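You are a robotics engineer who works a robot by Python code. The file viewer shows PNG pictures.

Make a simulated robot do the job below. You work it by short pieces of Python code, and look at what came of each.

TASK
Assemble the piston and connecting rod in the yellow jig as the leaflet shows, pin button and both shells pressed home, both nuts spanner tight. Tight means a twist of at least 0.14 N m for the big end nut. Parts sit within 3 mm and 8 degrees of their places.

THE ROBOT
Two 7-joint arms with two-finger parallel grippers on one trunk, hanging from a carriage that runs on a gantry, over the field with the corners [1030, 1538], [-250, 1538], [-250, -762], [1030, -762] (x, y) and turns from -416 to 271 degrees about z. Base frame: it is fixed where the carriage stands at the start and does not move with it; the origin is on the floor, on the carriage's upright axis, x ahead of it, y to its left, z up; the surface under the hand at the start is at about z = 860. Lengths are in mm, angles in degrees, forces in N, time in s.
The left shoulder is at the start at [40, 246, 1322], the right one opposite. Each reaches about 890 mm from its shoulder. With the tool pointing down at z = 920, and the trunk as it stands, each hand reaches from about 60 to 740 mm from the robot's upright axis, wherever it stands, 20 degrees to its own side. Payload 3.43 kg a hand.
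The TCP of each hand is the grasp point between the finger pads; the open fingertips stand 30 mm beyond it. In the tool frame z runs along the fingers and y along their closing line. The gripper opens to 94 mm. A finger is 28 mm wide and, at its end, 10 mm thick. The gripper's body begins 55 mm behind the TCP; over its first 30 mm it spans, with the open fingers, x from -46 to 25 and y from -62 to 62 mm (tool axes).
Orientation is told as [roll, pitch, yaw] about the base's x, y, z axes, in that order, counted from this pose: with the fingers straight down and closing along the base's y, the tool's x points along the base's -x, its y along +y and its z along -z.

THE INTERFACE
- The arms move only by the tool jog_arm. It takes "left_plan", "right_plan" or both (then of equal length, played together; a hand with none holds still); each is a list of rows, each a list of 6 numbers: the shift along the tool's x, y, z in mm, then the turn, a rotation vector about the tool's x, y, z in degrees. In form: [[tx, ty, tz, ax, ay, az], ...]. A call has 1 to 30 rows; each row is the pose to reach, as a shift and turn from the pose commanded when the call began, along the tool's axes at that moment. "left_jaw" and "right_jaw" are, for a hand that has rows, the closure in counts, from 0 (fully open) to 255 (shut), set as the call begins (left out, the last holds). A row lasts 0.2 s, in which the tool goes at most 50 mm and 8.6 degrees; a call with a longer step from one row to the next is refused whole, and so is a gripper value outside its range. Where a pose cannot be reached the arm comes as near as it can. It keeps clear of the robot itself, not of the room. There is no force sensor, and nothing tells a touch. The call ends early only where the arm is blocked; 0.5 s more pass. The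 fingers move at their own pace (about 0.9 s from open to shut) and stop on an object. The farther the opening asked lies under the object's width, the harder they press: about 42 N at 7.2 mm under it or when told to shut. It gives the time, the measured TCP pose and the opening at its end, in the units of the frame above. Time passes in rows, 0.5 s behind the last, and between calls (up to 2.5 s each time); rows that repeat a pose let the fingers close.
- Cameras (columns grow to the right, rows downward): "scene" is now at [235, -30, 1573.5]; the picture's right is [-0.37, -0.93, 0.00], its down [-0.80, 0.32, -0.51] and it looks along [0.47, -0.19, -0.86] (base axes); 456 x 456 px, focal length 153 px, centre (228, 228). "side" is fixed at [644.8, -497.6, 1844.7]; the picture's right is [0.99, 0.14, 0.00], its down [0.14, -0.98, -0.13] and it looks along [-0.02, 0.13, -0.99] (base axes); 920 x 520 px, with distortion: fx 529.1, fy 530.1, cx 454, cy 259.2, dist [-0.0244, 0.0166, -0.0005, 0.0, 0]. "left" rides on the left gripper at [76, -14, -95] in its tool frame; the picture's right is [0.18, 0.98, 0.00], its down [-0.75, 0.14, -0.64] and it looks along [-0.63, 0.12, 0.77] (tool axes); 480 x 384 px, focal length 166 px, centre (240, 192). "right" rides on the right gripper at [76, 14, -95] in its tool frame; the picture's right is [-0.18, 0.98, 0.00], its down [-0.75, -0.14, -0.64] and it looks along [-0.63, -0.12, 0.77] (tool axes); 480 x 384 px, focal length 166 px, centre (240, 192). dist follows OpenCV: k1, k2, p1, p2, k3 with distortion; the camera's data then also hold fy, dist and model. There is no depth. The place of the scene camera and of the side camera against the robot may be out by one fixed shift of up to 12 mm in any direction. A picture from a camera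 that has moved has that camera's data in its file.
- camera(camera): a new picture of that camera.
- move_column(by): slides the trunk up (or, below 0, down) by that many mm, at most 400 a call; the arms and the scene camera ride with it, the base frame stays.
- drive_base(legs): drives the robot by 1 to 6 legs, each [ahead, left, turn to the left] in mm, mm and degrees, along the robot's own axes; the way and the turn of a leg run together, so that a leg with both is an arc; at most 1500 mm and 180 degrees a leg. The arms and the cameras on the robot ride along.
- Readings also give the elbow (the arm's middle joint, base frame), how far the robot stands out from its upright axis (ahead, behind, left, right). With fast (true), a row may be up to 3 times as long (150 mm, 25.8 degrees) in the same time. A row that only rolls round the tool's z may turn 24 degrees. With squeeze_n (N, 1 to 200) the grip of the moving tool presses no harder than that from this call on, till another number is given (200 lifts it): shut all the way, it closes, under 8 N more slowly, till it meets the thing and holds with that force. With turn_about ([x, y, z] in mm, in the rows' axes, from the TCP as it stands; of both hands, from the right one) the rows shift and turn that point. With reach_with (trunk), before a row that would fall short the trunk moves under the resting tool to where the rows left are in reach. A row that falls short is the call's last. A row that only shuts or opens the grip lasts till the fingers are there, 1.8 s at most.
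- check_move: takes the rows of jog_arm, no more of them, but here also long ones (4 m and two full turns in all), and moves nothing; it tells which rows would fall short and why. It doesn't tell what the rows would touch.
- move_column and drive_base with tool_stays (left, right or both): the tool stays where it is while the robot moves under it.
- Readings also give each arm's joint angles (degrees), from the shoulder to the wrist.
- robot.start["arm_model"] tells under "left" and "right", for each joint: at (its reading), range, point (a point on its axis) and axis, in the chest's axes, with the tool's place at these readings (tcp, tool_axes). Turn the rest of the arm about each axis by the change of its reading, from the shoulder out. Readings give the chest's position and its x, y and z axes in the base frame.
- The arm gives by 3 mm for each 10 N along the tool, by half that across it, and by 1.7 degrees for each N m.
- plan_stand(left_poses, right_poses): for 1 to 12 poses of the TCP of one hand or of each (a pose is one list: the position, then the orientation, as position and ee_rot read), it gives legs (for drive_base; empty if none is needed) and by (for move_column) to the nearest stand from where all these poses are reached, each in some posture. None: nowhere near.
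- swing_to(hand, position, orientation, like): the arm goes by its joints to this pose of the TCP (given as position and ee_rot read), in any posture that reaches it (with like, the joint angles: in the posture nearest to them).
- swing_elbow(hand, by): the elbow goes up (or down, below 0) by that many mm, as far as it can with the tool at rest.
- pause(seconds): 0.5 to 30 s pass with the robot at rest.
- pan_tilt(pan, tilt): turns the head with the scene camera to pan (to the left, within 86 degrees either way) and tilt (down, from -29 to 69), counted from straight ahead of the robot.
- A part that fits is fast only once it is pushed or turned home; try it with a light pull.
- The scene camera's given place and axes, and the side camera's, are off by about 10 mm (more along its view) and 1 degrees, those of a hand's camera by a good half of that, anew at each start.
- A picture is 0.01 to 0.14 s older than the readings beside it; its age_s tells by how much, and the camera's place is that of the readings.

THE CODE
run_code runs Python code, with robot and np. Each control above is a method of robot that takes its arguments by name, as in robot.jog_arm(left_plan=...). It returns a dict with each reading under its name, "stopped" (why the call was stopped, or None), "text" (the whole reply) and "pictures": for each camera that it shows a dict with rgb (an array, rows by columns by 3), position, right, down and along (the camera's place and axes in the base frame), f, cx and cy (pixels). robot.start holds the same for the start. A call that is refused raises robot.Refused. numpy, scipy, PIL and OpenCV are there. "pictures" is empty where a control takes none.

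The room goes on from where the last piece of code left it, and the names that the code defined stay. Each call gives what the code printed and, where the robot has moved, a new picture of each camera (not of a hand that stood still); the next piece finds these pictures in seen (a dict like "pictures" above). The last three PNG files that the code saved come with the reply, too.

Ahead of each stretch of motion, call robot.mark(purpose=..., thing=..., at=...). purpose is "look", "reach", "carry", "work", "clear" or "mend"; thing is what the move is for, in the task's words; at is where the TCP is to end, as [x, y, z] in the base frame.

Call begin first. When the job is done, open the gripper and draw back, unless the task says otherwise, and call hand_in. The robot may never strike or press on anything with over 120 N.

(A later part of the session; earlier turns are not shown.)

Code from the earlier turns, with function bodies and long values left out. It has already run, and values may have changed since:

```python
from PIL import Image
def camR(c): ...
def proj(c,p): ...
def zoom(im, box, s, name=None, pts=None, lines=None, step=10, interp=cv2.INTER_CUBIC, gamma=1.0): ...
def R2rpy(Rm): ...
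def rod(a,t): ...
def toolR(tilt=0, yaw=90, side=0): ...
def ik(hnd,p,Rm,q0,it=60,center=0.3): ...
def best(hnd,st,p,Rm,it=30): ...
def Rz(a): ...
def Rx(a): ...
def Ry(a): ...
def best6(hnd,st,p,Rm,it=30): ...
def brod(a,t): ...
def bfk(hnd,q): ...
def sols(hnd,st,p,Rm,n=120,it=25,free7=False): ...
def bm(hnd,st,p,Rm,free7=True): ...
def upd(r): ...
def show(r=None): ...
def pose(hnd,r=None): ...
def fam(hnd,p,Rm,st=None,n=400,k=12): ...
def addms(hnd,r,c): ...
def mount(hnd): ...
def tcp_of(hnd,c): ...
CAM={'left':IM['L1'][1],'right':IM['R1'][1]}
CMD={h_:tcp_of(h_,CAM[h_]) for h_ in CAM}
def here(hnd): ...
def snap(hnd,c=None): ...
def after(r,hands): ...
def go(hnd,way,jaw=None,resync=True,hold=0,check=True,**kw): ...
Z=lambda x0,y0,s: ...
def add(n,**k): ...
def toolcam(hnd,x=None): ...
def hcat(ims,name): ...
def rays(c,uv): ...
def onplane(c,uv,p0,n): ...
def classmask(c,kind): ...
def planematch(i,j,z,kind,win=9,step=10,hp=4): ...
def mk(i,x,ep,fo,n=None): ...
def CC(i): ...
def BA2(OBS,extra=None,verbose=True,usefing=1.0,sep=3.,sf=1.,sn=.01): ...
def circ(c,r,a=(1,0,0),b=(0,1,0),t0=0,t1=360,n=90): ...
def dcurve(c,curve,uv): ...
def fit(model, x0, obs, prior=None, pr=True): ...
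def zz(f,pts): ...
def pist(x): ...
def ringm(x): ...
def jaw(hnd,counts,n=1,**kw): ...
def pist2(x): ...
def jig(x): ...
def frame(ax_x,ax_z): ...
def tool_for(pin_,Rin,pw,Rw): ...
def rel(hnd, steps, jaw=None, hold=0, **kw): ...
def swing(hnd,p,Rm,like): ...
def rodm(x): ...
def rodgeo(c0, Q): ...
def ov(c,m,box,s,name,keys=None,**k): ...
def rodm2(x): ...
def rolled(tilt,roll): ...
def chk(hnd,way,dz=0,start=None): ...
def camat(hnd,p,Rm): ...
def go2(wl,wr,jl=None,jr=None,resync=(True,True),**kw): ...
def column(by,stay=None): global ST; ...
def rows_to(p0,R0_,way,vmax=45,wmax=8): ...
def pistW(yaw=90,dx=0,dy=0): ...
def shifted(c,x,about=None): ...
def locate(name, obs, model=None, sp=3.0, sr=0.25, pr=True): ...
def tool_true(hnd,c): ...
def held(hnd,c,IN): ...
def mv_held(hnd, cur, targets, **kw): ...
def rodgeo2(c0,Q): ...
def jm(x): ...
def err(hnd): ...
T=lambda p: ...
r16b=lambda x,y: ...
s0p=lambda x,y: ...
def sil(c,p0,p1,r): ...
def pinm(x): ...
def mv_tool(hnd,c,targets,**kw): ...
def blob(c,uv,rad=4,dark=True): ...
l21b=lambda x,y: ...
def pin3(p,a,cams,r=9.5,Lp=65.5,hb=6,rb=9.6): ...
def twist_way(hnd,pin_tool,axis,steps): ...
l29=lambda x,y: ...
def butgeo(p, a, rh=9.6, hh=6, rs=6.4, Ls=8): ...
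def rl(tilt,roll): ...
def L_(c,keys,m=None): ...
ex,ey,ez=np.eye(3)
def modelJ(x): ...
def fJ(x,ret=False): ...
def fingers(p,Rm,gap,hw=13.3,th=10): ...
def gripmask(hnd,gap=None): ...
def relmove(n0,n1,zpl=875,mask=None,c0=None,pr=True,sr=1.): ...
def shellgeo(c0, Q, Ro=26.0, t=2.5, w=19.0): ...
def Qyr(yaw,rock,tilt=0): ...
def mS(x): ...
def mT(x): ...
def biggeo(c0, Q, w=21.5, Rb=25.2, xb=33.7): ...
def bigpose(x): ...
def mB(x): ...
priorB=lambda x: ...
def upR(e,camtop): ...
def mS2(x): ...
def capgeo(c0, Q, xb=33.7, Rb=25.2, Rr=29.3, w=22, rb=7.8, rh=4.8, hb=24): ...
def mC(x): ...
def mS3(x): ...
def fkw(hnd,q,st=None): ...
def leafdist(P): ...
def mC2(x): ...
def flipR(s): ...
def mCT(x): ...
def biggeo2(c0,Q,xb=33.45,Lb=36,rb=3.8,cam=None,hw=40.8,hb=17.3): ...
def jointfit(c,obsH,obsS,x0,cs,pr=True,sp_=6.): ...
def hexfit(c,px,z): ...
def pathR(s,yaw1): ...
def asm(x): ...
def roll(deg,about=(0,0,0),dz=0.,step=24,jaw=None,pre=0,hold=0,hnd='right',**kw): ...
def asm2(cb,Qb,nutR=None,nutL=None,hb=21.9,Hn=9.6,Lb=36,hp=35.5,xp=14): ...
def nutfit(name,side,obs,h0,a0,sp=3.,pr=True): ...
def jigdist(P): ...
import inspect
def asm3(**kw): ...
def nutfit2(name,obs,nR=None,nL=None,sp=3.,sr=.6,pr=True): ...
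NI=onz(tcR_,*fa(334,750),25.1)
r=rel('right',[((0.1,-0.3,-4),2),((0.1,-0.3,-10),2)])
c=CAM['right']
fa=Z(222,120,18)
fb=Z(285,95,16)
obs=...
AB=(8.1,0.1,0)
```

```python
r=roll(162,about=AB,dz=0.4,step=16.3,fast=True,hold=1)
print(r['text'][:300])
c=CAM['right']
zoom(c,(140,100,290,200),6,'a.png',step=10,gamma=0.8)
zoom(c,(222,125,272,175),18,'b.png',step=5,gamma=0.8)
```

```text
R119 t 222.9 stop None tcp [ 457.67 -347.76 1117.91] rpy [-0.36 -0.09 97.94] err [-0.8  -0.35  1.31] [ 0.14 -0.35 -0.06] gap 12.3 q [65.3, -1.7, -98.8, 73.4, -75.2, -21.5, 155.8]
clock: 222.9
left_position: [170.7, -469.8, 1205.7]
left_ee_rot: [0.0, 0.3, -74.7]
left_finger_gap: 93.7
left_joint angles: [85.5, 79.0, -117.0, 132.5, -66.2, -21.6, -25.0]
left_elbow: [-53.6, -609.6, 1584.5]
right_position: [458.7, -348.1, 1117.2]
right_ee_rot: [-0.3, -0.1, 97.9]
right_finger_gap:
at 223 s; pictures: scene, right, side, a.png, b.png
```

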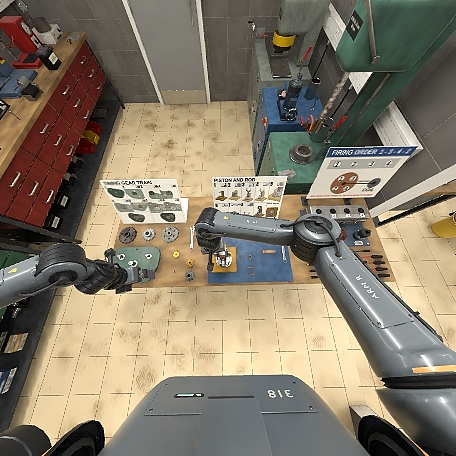

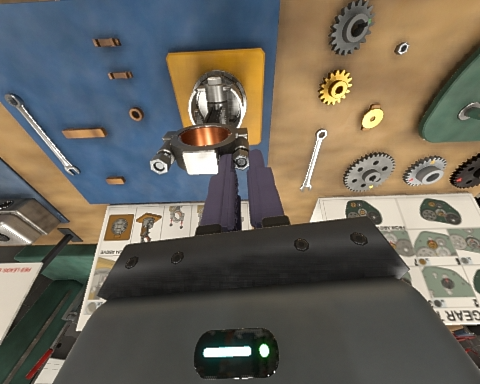

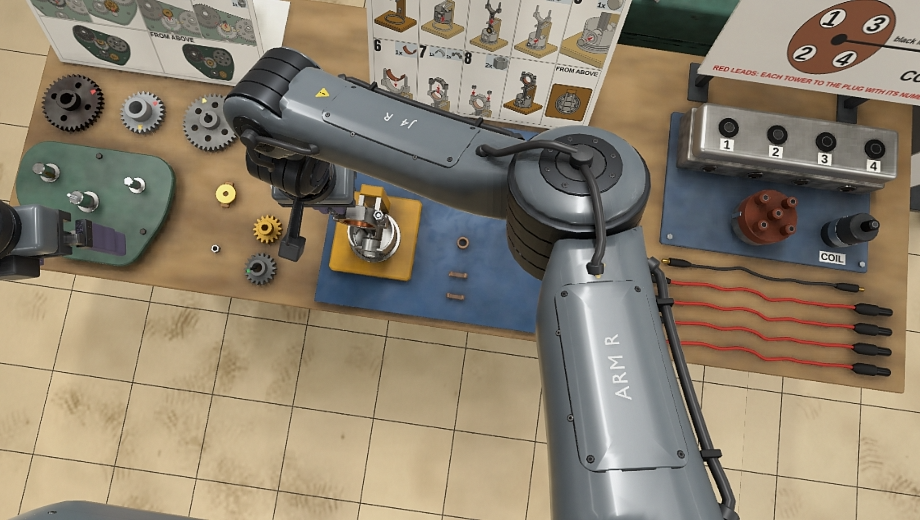

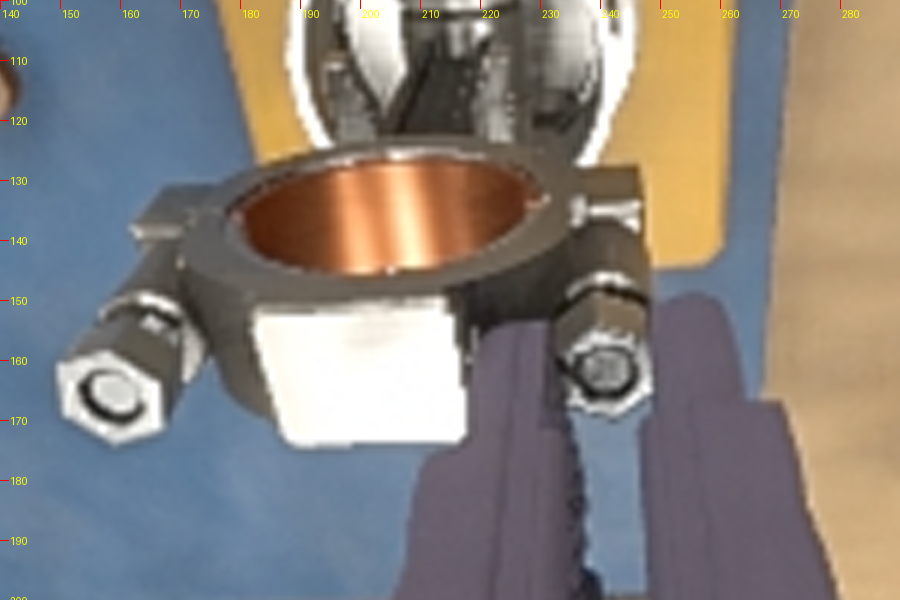

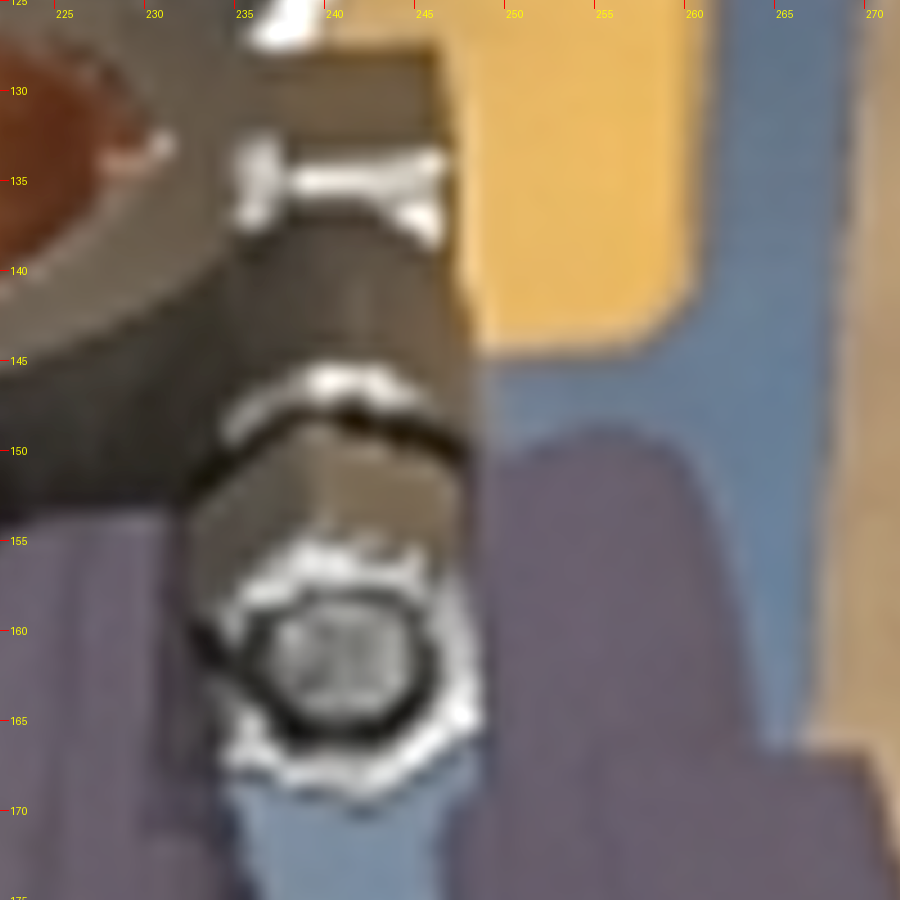

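```python
def back(deg,about,lift=5.,dz=0.,dxy=(0,0),counts=208,hnd='right'):
    # open a little, lift, turn anticlockwise, sink again; dxy: world correction of the bolt's axis
    p,Rm=CMD[hnd]; n=int(np.ceil(abs(deg)/23.5)); d=Rm.T@np.r_[dxy,0]; rows=[[0.]*6]
    rows.append([0.,0.,-lift,0.,0.,-6.])
    for i in range(1,n+1): rows.append([float(d[0]*i/n),float(d[1]*i/n),-lift,0.,0.,float(-6-(deg-6)*i/n)])
    rows.append([float(d[0]),float(d[1]),float(dz),0.,0.,float(-deg)])
    r=robot.jog_arm(**{hnd+'_plan':rows,hnd+'_jaw':counts},turn_about=[float(v) for v in about],fast=True)
    R2=Rm@rod(ez,np.radians(-deg)); ab=np.array(about,float); CMD[hnd]=(p+Rm@(ab+d+[0,0,dz])-R2@ab,R2)
    return after(r,[hnd])
TURN={'L':162,'R':116}
r=back(162,AB,lift=5,dz=0.3)
c=CAM['right']
zoom(c,(215,125,275,175),15,'a.png',step=5,gamma=0.8)
```

```text
R120 t 225.6 stop None tcp [ 457.03 -363.82 1118.06] rpy [  0.05   0.09 -99.53] err [-0.96 -0.41  1.76] [ 0.08 -0.07  0.46] gap 17.4 q [82.5, -8.2, -124.0, 82.0, -56.5, -3.1, 10.5]
at 226 s; pictures: scene, right, side, a.png
```

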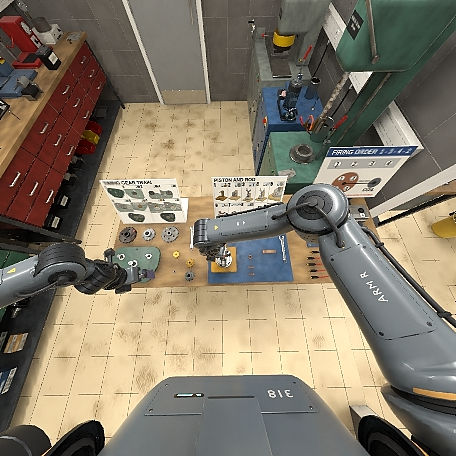

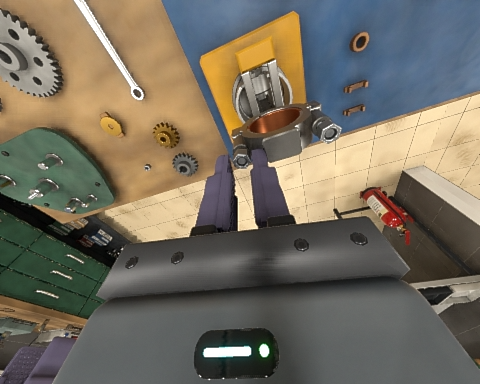

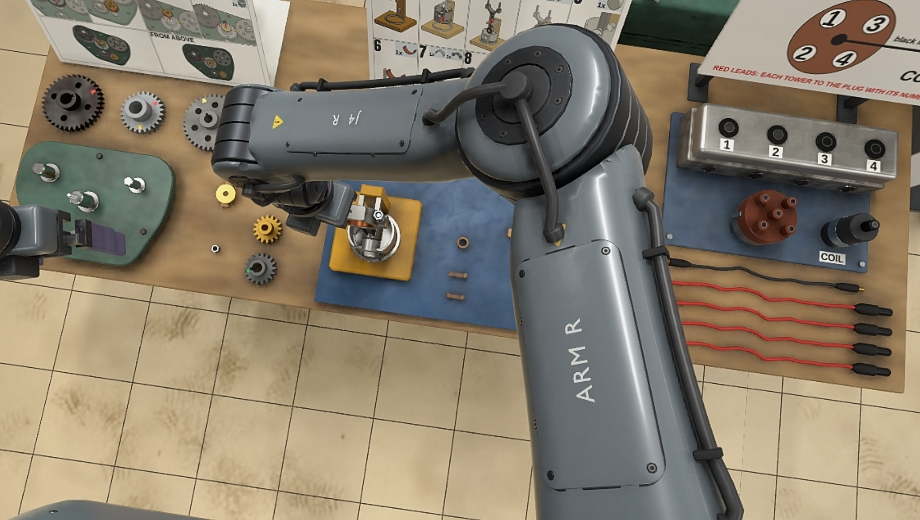

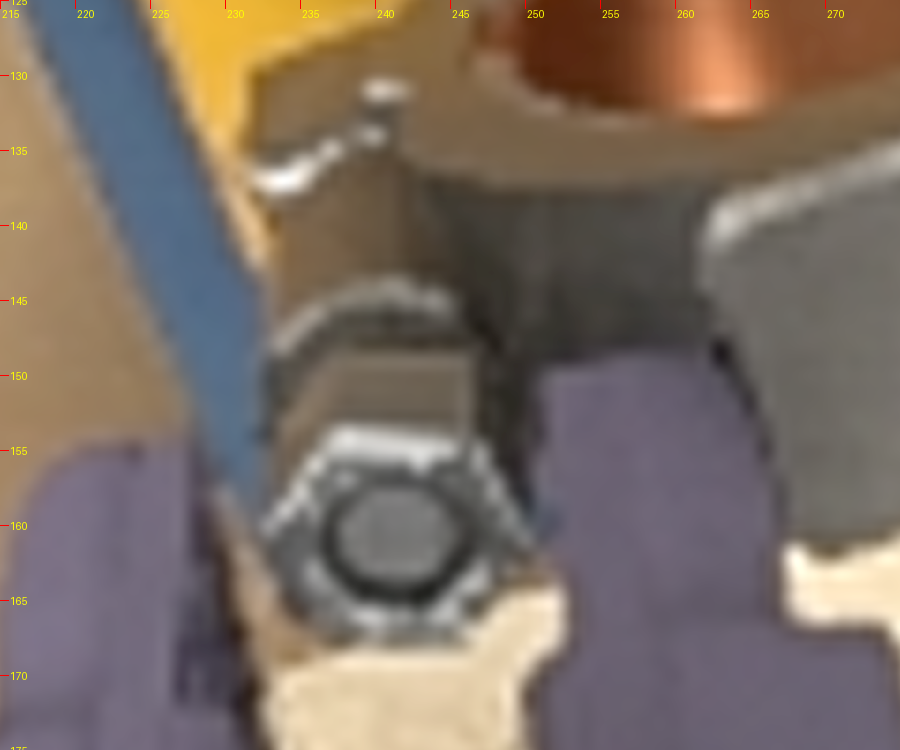

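```python
def stroke(deg,about,dz=0.5,sq=10,step=20.5):
    return roll(deg,about=about,dz=dz,step=step,jaw=255,pre=1,hold=0,fast=True,squeeze_n=sq)
r=stroke(162,AB,dz=0.7); TURN['L']+=180
c=CAM['right']
zoom(c,(215,125,275,175),15,'a.png',step=5,gamma=0.8)
```

```text
R121 t 228.8 stop None tcp [ 458.23 -347.44 1118.1 ] rpy [-0.02  0.15 97.75] err [-0.24 -0.03  2.5 ] [-0.14 -0.04 -0.25] gap 12.5 q [62.9, -1.1, -95.4, 72.5, -76.9, -24.2, 153.9]
at 229 s; pictures: scene, right, side, a.png
```

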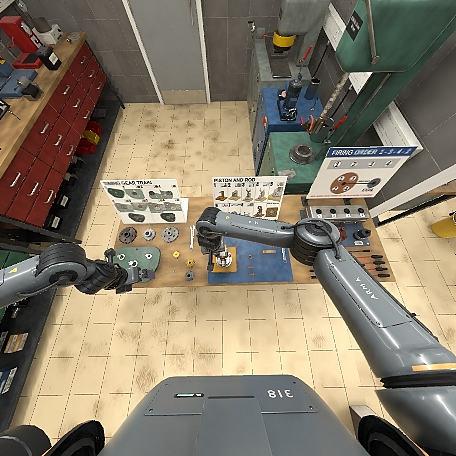

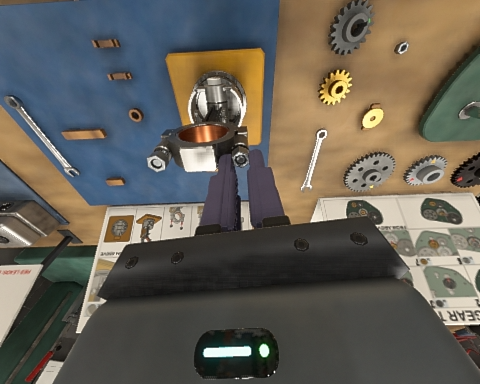

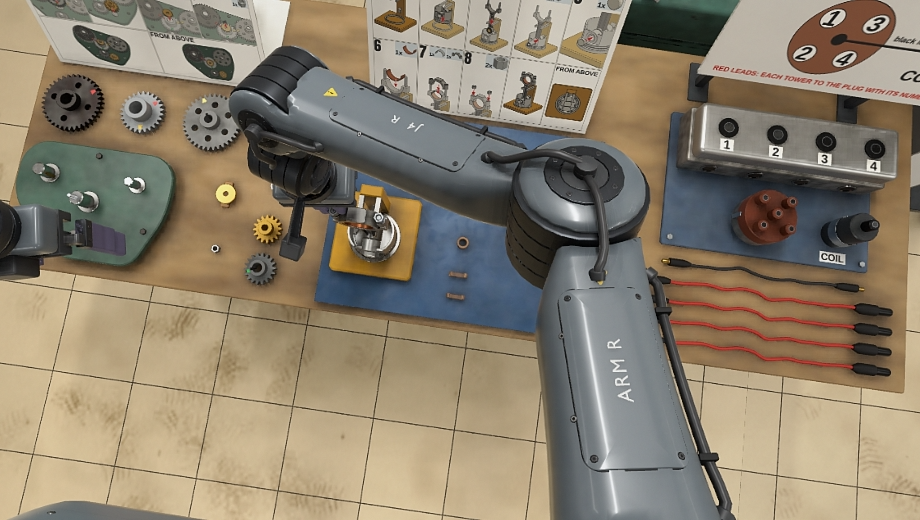

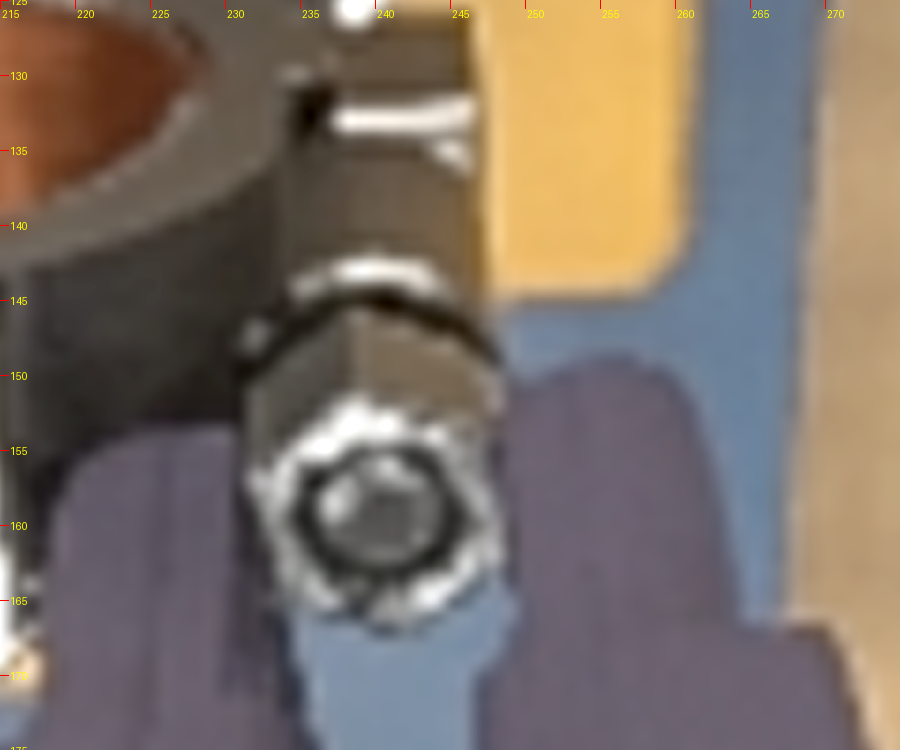

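```python
a=zoom(CC('R119'),(140,40,290,190),4.2,step=10,gamma=0.9); b=zoom(CC('R121'),(140,40,290,190),4.2,step=10,gamma=0.9)
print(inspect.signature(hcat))
I=Image.new('RGB',(a.width*2,a.height)); I.paste(a,(0,0)); I.paste(b,(a.width,0)); I.save('a.png')
mk=gripmask('right').copy(); mk[40:180,140:270]=0
c1,d=relmove('R119','R121',zpl=865,mask=mk,sr=.1)
zoom(seen['side'],(320,170,440,290),8,'b.png')
```

```text
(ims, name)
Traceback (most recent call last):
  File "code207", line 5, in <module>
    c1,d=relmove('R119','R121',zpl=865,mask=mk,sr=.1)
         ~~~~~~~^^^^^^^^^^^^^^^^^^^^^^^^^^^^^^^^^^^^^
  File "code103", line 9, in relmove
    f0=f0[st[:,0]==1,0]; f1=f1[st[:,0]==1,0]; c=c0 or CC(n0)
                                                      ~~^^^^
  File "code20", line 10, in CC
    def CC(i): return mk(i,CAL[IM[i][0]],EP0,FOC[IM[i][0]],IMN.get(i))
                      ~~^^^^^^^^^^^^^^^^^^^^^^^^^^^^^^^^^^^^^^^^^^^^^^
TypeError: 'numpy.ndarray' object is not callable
at 229 s; pictures: a.png
```

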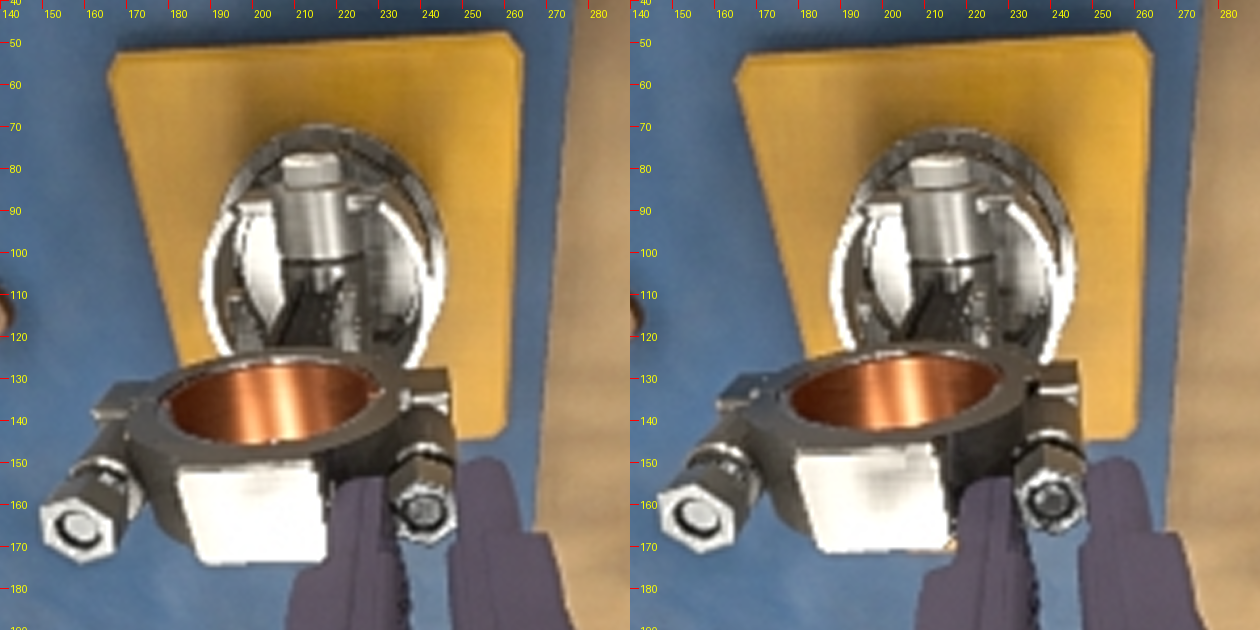

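```python
import linecache,ast
found=[]
for k_,v_ in list(linecache.cache.items()):
    if k_.startswith('code') and len(v_)>=3:
        src=''.join(v_[2])
        if 'def mk(' in src and k_ not in ('code208',):
            try:
                for node in ast.parse(src).body:
                    if isinstance(node,ast.FunctionDef) and node.name=='mk': found.append((int(k_[4:]),ast.get_source_segment(src,node)))
            except Exception as e: print(k_,e)
found.sort(); print(found)
exec(found[-1][1])
msk=gripmask('right').copy(); msk[40:180,140:270]=0
c1,d=relmove('R119','R121',zpl=865,mask=msk,sr=.1)
```

```text
[(20, "def mk(i,x,ep,fo,n=None):\n    c=corr(IM[i][1],x if n is None else x+n); c['f']=c['f']*(1+fo/100)\n    if 'fy' in c: c['fy']*=1+fo/100\n    if i in PRE:\n        Q=Rz(ep[2]); o=np.array([550,-300,0.]); c['position']=Q@(c['position']-o)+o+[ep[0],ep[1],0]\n        for k in('right','down','along'): c[k]=Q@c[k]\n    return c")]
cam moved [ 0.58  0.83 -0.88 -0.19  0.2  -0.23] tcp moved [ 0.56  0.52 -1.13] n 185 med 0.04
at 229 s; pictures: none, as the robot has not moved
```

```python
r=back(162,AB,lift=6,dz=0.2)
c=CAM['right']
a=zoom(CC('R120'),(215,100,345,175),7,step=5,gamma=0.8); b=zoom(c,(215,100,345,175),7,step=5,gamma=0.8)
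I=Image.new('RGB',(a.width,a.height*2)); I.paste(a,(0,0)); I.paste(b,(0,a.height)); I.save('a.png')
zoom(c,(215,125,275,175),15,'b.png',step=5,gamma=0.8)
```

```text
R122 t 231.5 stop None tcp [ 456.76 -364.55 1116.56] rpy [  0.2    0.06 -99.7 ] err [-1.23 -1.14  1.16] [ 0.02 -0.21  0.3 ] gap 17.6 q [81.8, -8.3, -123.8, 81.4, -56.9, -3.4, 10.3]
at 231 s; pictures: scene, right, side, a.png, b.png
```

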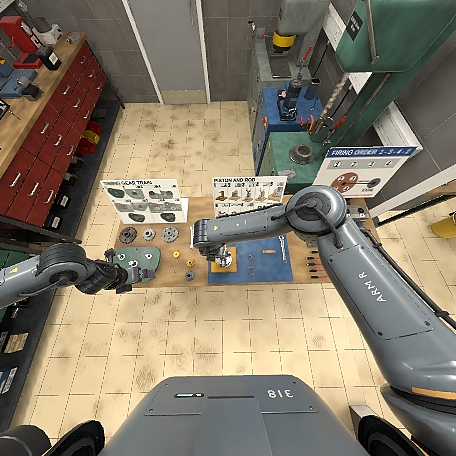

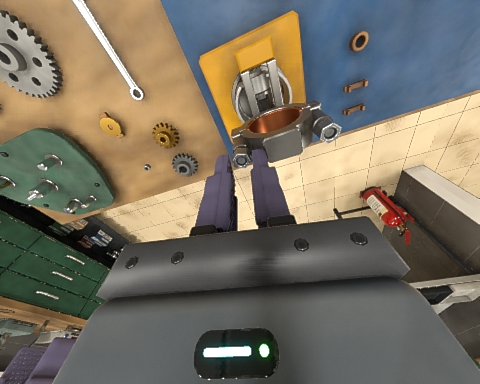

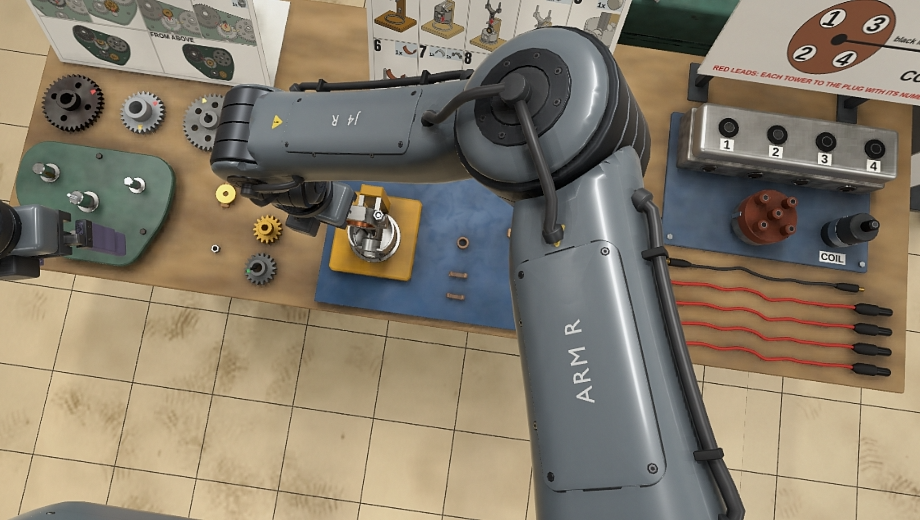

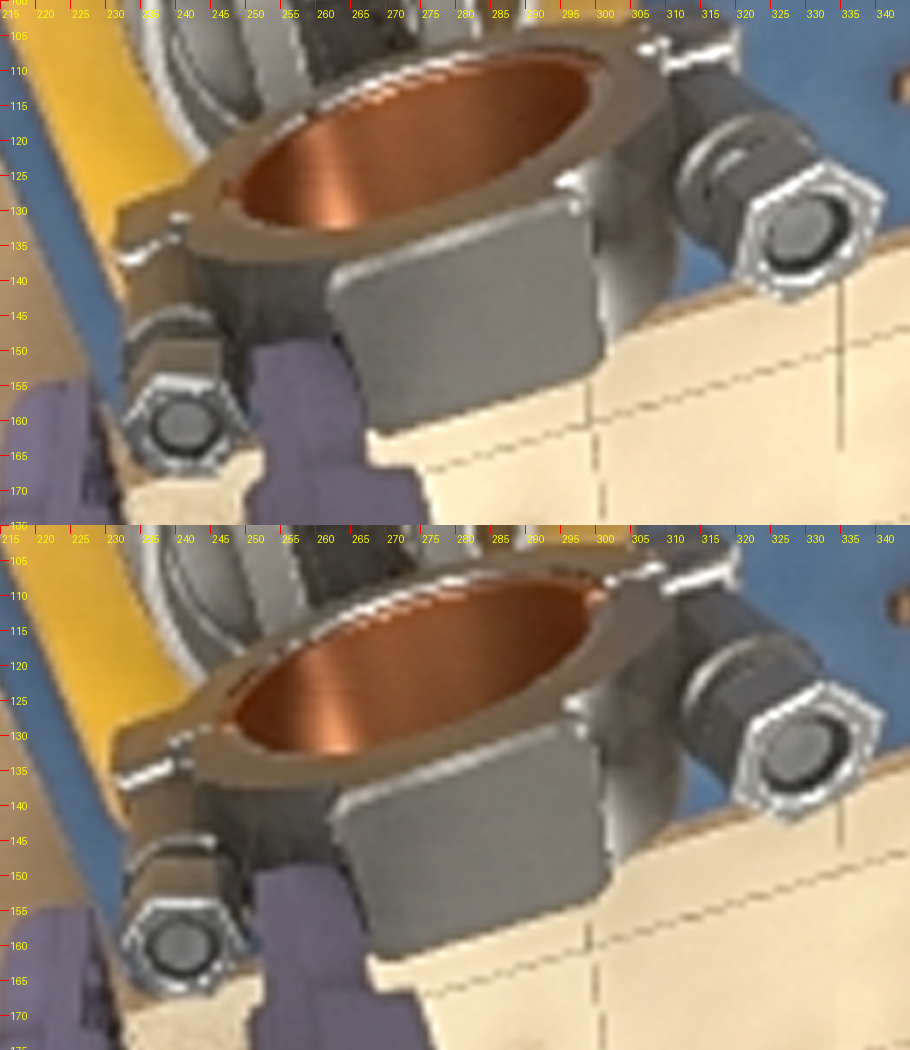

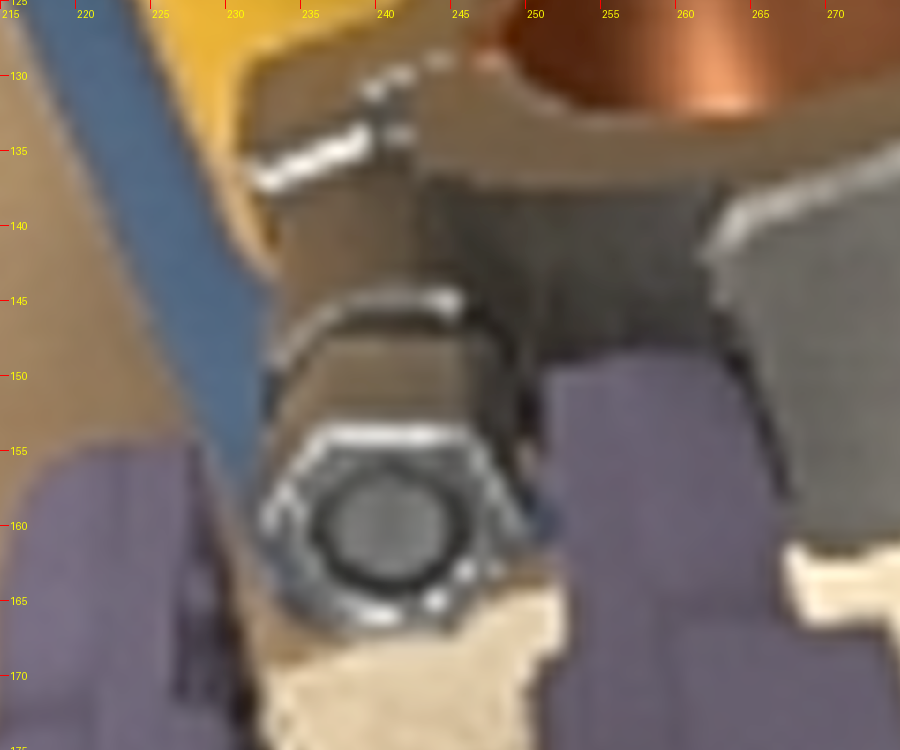

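```python
def grid(ims,cols,name):
    w,h=ims[0].size; rows=int(np.ceil(len(ims)/cols)); I=Image.new('RGB',(w*cols,h*rows))
    for i,im in enumerate(ims): I.paste(im,((i%cols)*w,(i//cols)*h))
    I.save(name)
grid([zoom(CC(n),(296,96,346,148),10,step=5,gamma=0.7) for n in ('R118','R120','R122')]+[zoom(CC(n),(220,122,270,174),10,step=5,gamma=0.7) for n in ('R118','R120','R122')],3,'a.png')
```

```text
at 231 s; pictures: a.png
```

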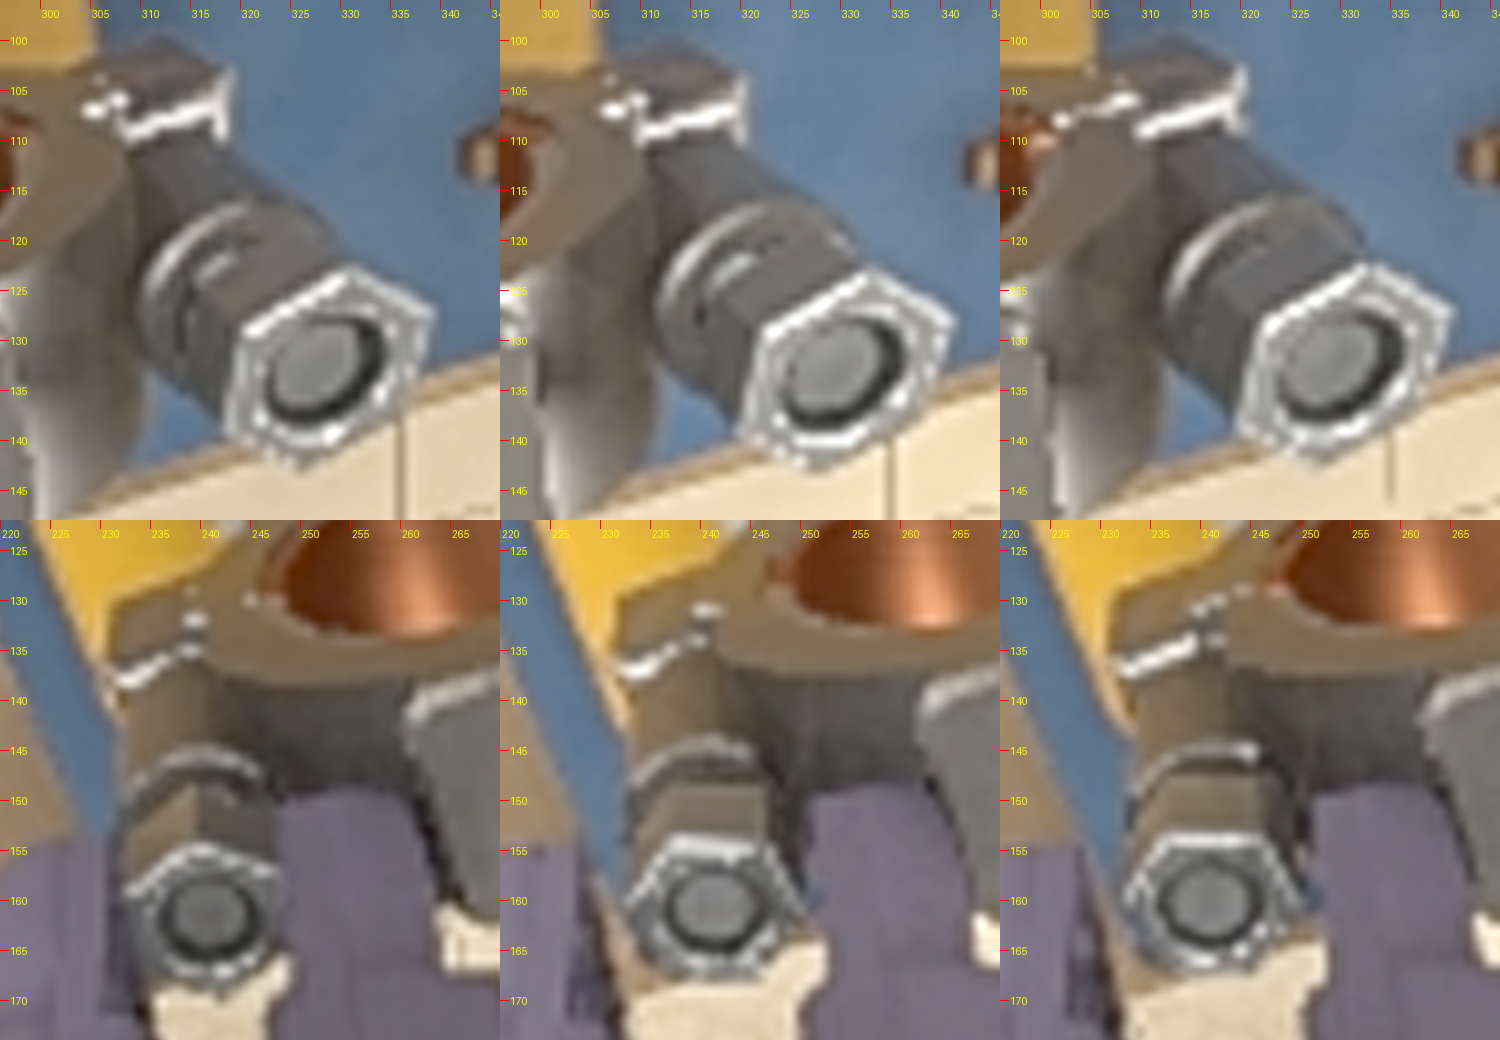

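```python
def back(deg,about,lift=6.,dz=0.,dxy=(0,0),counts=211,hnd='right'):
    p,Rm=CMD[hnd]; n=int(np.ceil(abs(deg)/23.)); d=Rm.T@np.r_[dxy,0]; rows=[[0.]*6,[0.,0.,-lift,0.,0.,0.]]
    for i in range(1,n+1): rows.append([float(d[0]*i/n),float(d[1]*i/n),-lift,0.,0.,float(-deg*i/n)])
    rows.append([float(d[0]),float(d[1]),float(dz),0.,0.,float(-deg)])
    r=robot.jog_arm(**{hnd+'_plan':rows,hnd+'_jaw':counts},turn_about=[float(v) for v in about],fast=True)
    R2=Rm@rod(ez,np.radians(-deg)); ab=np.array(about,float); CMD[hnd]=(p+Rm@(ab+d+[0,0,dz])-R2@ab,R2)
    return after(r,[hnd])
p,Rm=CMD['right']; nutw=p+Rm@np.array([9.6,0.2,0]); R2=toolR(0,272)
r=go('right',[(nutw-R2@np.array(AB),R2)],resync=False)
a=zoom(CAM['right'],(215,125,275,175),10,step=5,gamma=0.8)
r=stroke(182,AB,dz=0.6,step=23); TURN['L']+=188
b=zoom(CAM['right'],(215,125,275,175),10,step=5,gamma=0.8)
r=back(180,AB,lift=6.5,dz=0.)
c_=zoom(CAM['right'],(215,125,275,175),10,step=5,gamma=0.8)
grid([a,b,c_],3,'a.png')
```

```text
R123 t 232.3 stop None tcp [ 459.51 -361.42 1118.02] rpy [ -0.09   0.14 -87.74] err [-0.53  0.67  2.62] [0.14 0.1  0.26] gap 17.4 q [81.7, -7.3, -123.2, 81.9, -57.0, -4.0, -2.2]
R124 t 235.2 stop None tcp [ 458.48 -344.51 1116.47] rpy [-0.05 -0.19 90.57] err [-1.47  1.38  1.67] [ 0.19 -0.05  0.57] gap 12.6 q [63.1, -1.1, -95.6, 72.3, -76.7, -24.2, 160.9]
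R125 t 237.7 stop None tcp [ 458.41 -362.81 1117.95] rpy [  0.21   0.08 -89.54] err [-1.34 -0.73  3.15] [ 0.08 -0.21  0.46] gap 16.4 q [82.3, -8.1, -124.0, 81.8, -56.8, -3.1, 0.4]
at 238 s; pictures: scene, right, side, a.png
```

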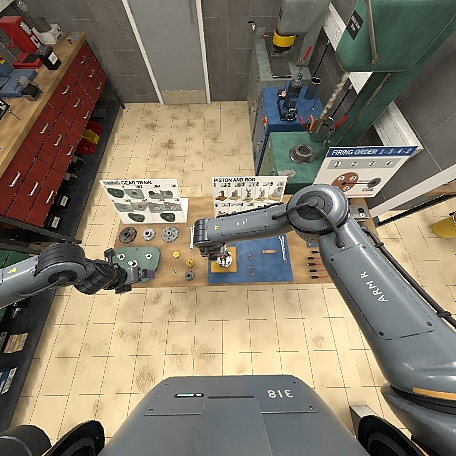

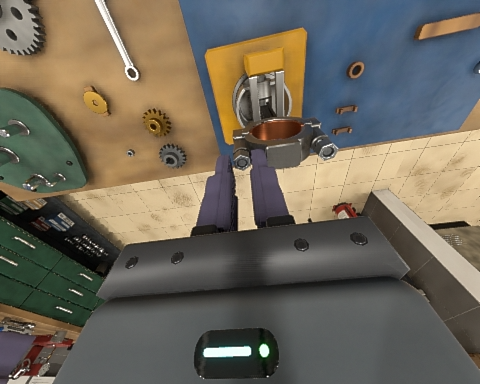

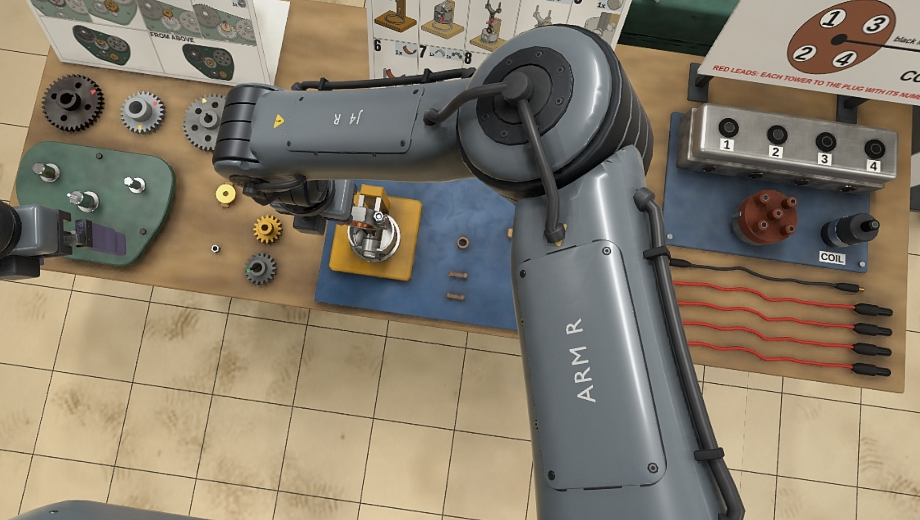

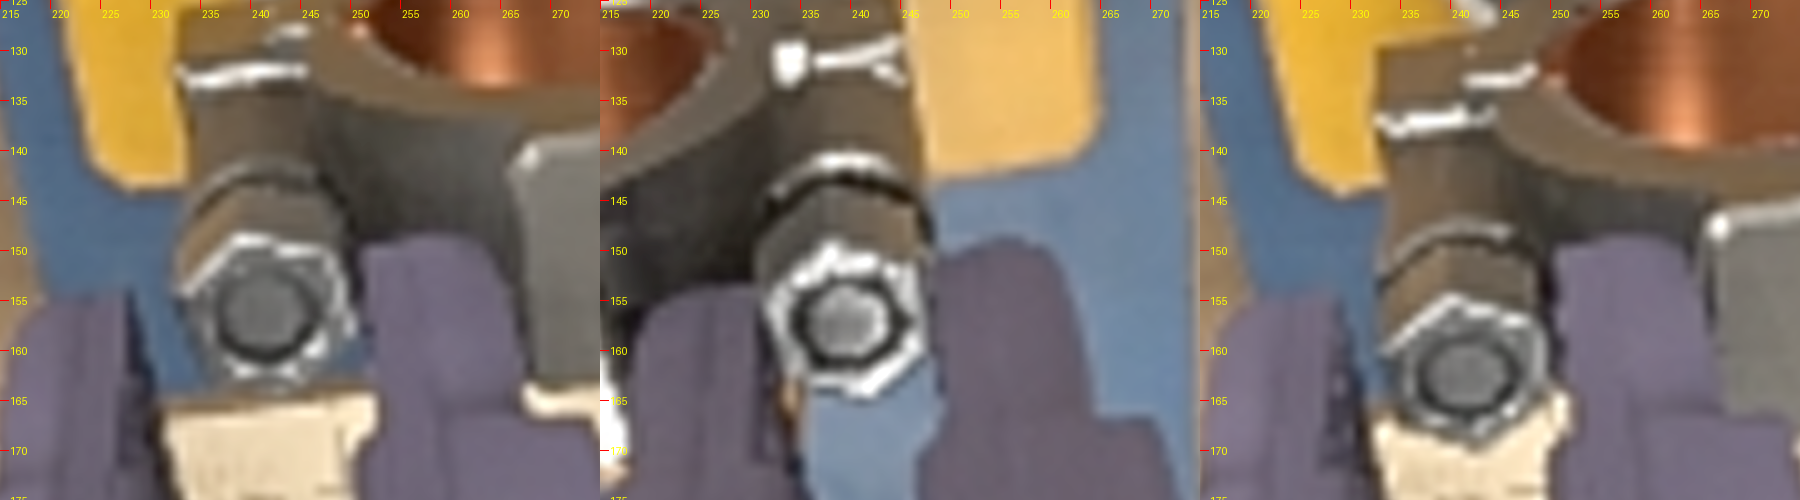

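```python
c=CC('R125')
zoom(c,(222,112,292,176),14,'a.png',step=5,gamma=0.8)
zoom(c,(285,110,345,170),15,'b.png',step=5,gamma=0.8)
zoom(c,(195,20,345,180),6,'c.png',step=10,gamma=0.8)
```

```text
at 238 s; pictures: a.png, b.png, c.png
```

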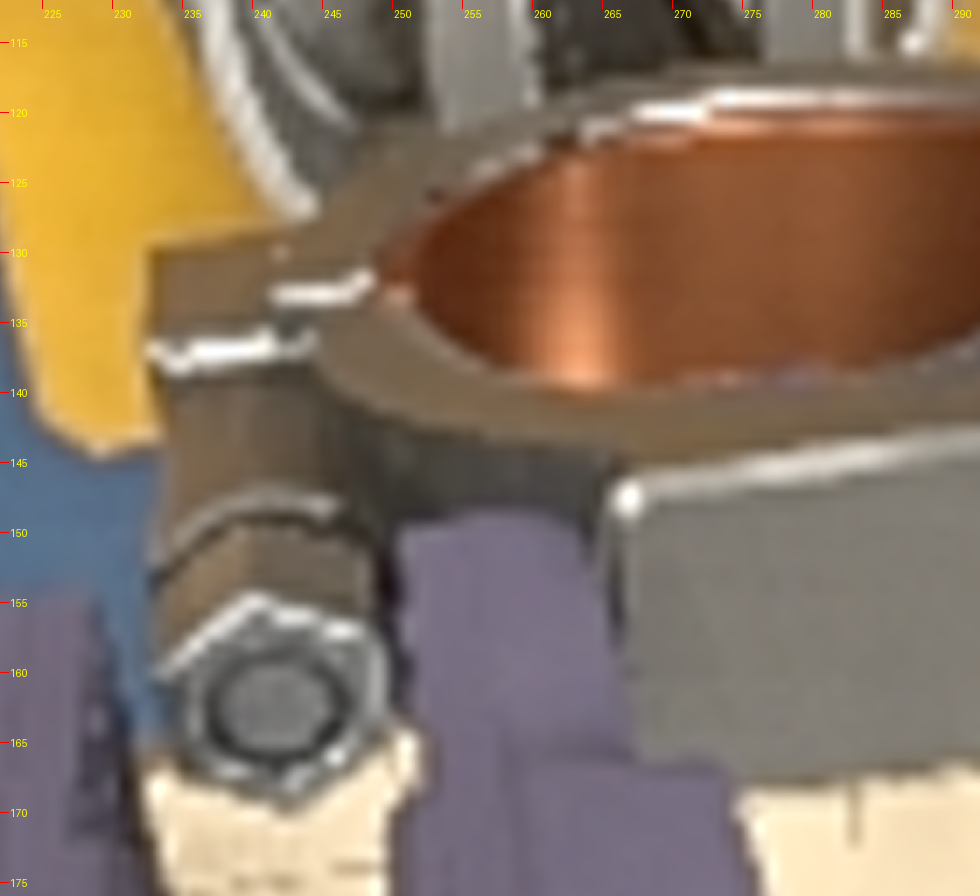

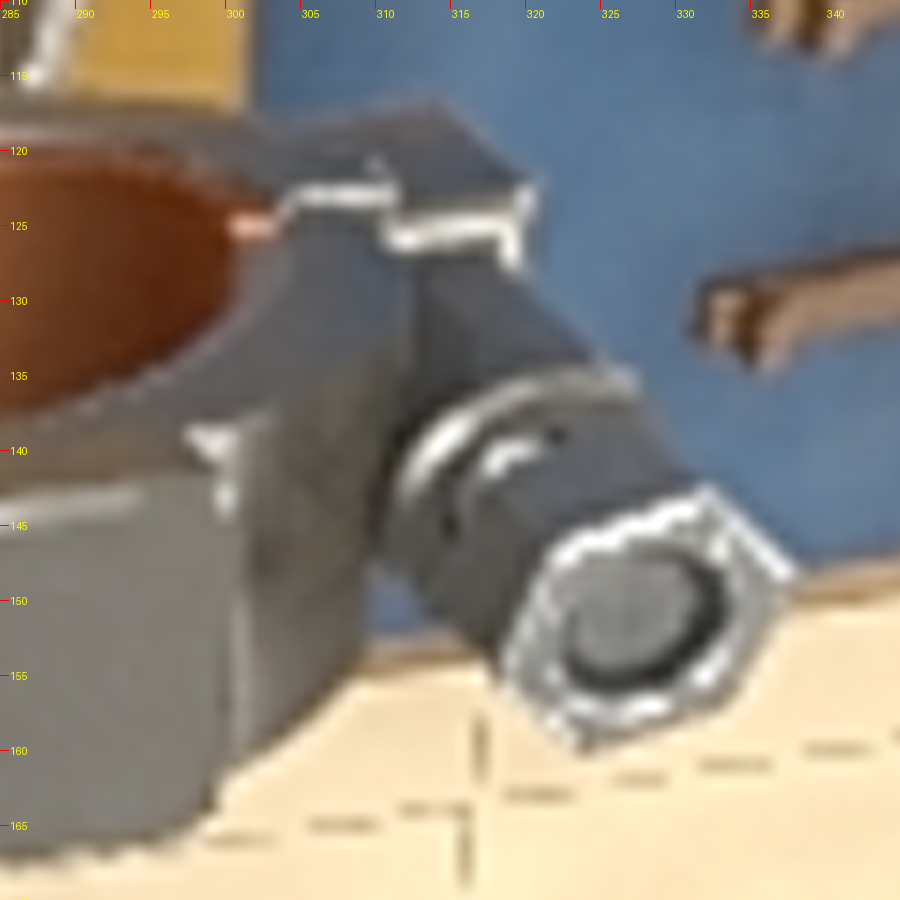

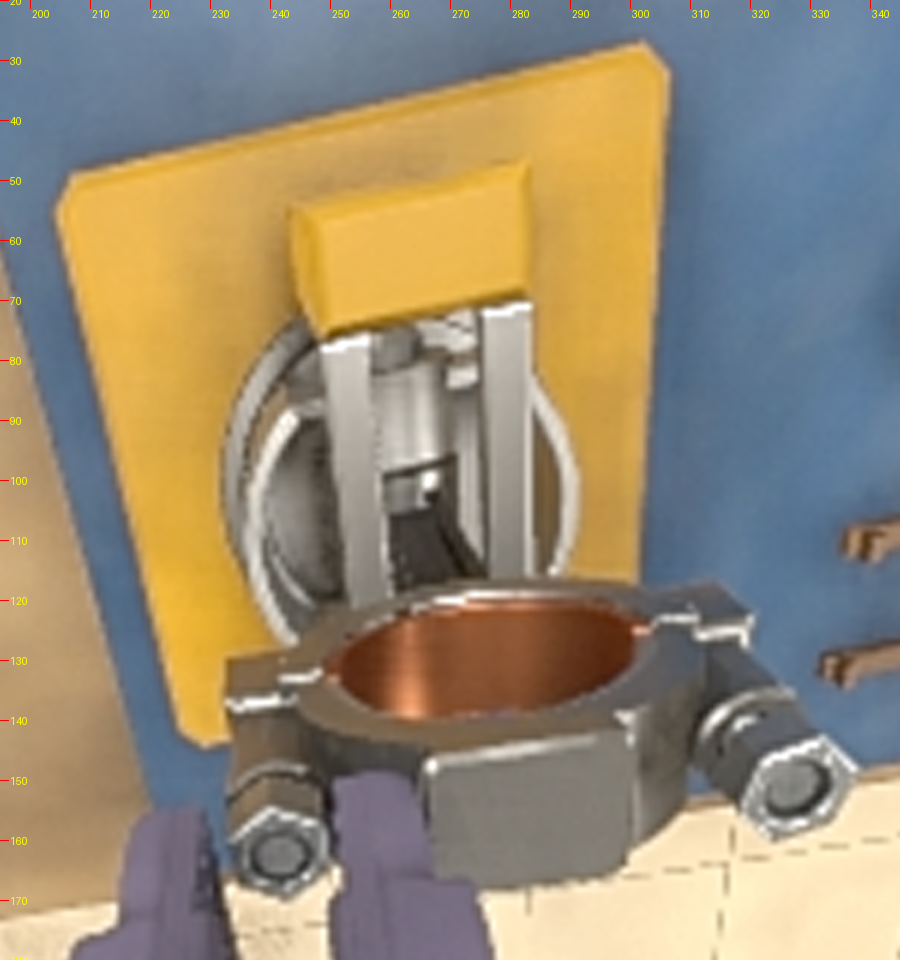

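```python
fa=Z(222,112,14); fb=Z(285,110,15)
obs=[('bossL',zz(fa,[(152,570),(175,530),(215,498),(270,487),(330,497),(370,530)])),
 ('tipL',[fa(275,705)]),('nutL',[fa(275,705)]),('hexL',zz(fa,[(255,593),(378,630),(385,748),(292,810),(175,770),(155,672)])),
 ('bossR',zz(fb,[(385,530),(405,460),(450,410),(520,375),(600,366),(635,375)])),
 ('hexR',zz(fb,[(712,485),(802,572),(728,708),(585,757),(497,678),(555,545)])),
 ('tipR',[fb(628,605)]),('nutR',[fb(643,615)])]
for sr in (.2,.6):
    x,c2,m=nutfit2('R125',obs,nR=(7,15),nL=(4.5,30),sr=sr)
    p,Rm=tool_true('right',c2); print(p,R2rpy(Rm),'nut in tool',Rm.T@(m['nutL'][0]-p))
zoom(c,(222,112,345,176),9,'a.png',step=5,gamma=0.8,lines=[proj(c2,m[k]) for k in ['bossL','bossR','padL','padR','padF','padB','hexR','hexL','hexbL','endL','endR']])
print(CMD['right'][0])
```

```text
R125 [ 1.13  1.61  0.89 -0.03  0.04  0.49  7.07 14.77  4.24 31.16] sd [0.59 0.48 0.45 0.2  0.19 0.2  0.33 2.09 0.41 2.23] [('bossL', 0.21), ('tipL', 0.1), ('nutL', 0.04), ('hexL', 0.15), ('bossR', 0.3), ('hexR', 0.1), ('tipR', 0.15), ('nutR', 0.49)]
[ 460.11 -361.32 1118.88] [  0.17   0.05 -89.06] nut in tool [ 6.11  0.67 27.3 ]
R125 [ 0.59  1.84  0.59 -0.17 -0.11  0.65  6.97 14.99  4.19 29.74] sd [1.18 1.1  0.78 0.49 0.42 0.26 0.32 1.99 0.46 2.56] [('bossL', 0.19), ('tipL', 0.07), ('nutL', 0.06), ('hexL', 0.18), ('bossR', 0.3), ('hexR', 0.09), ('tipR', 0.09), ('nutR', 0.5)]
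[ 460.02 -361.36 1118.75] [  0.32  -0.1  -88.89] nut in tool [ 6.21  0.71 27.21]
[ 459.76 -362.09 1114.8 ]
at 238 s; pictures: a.png
```

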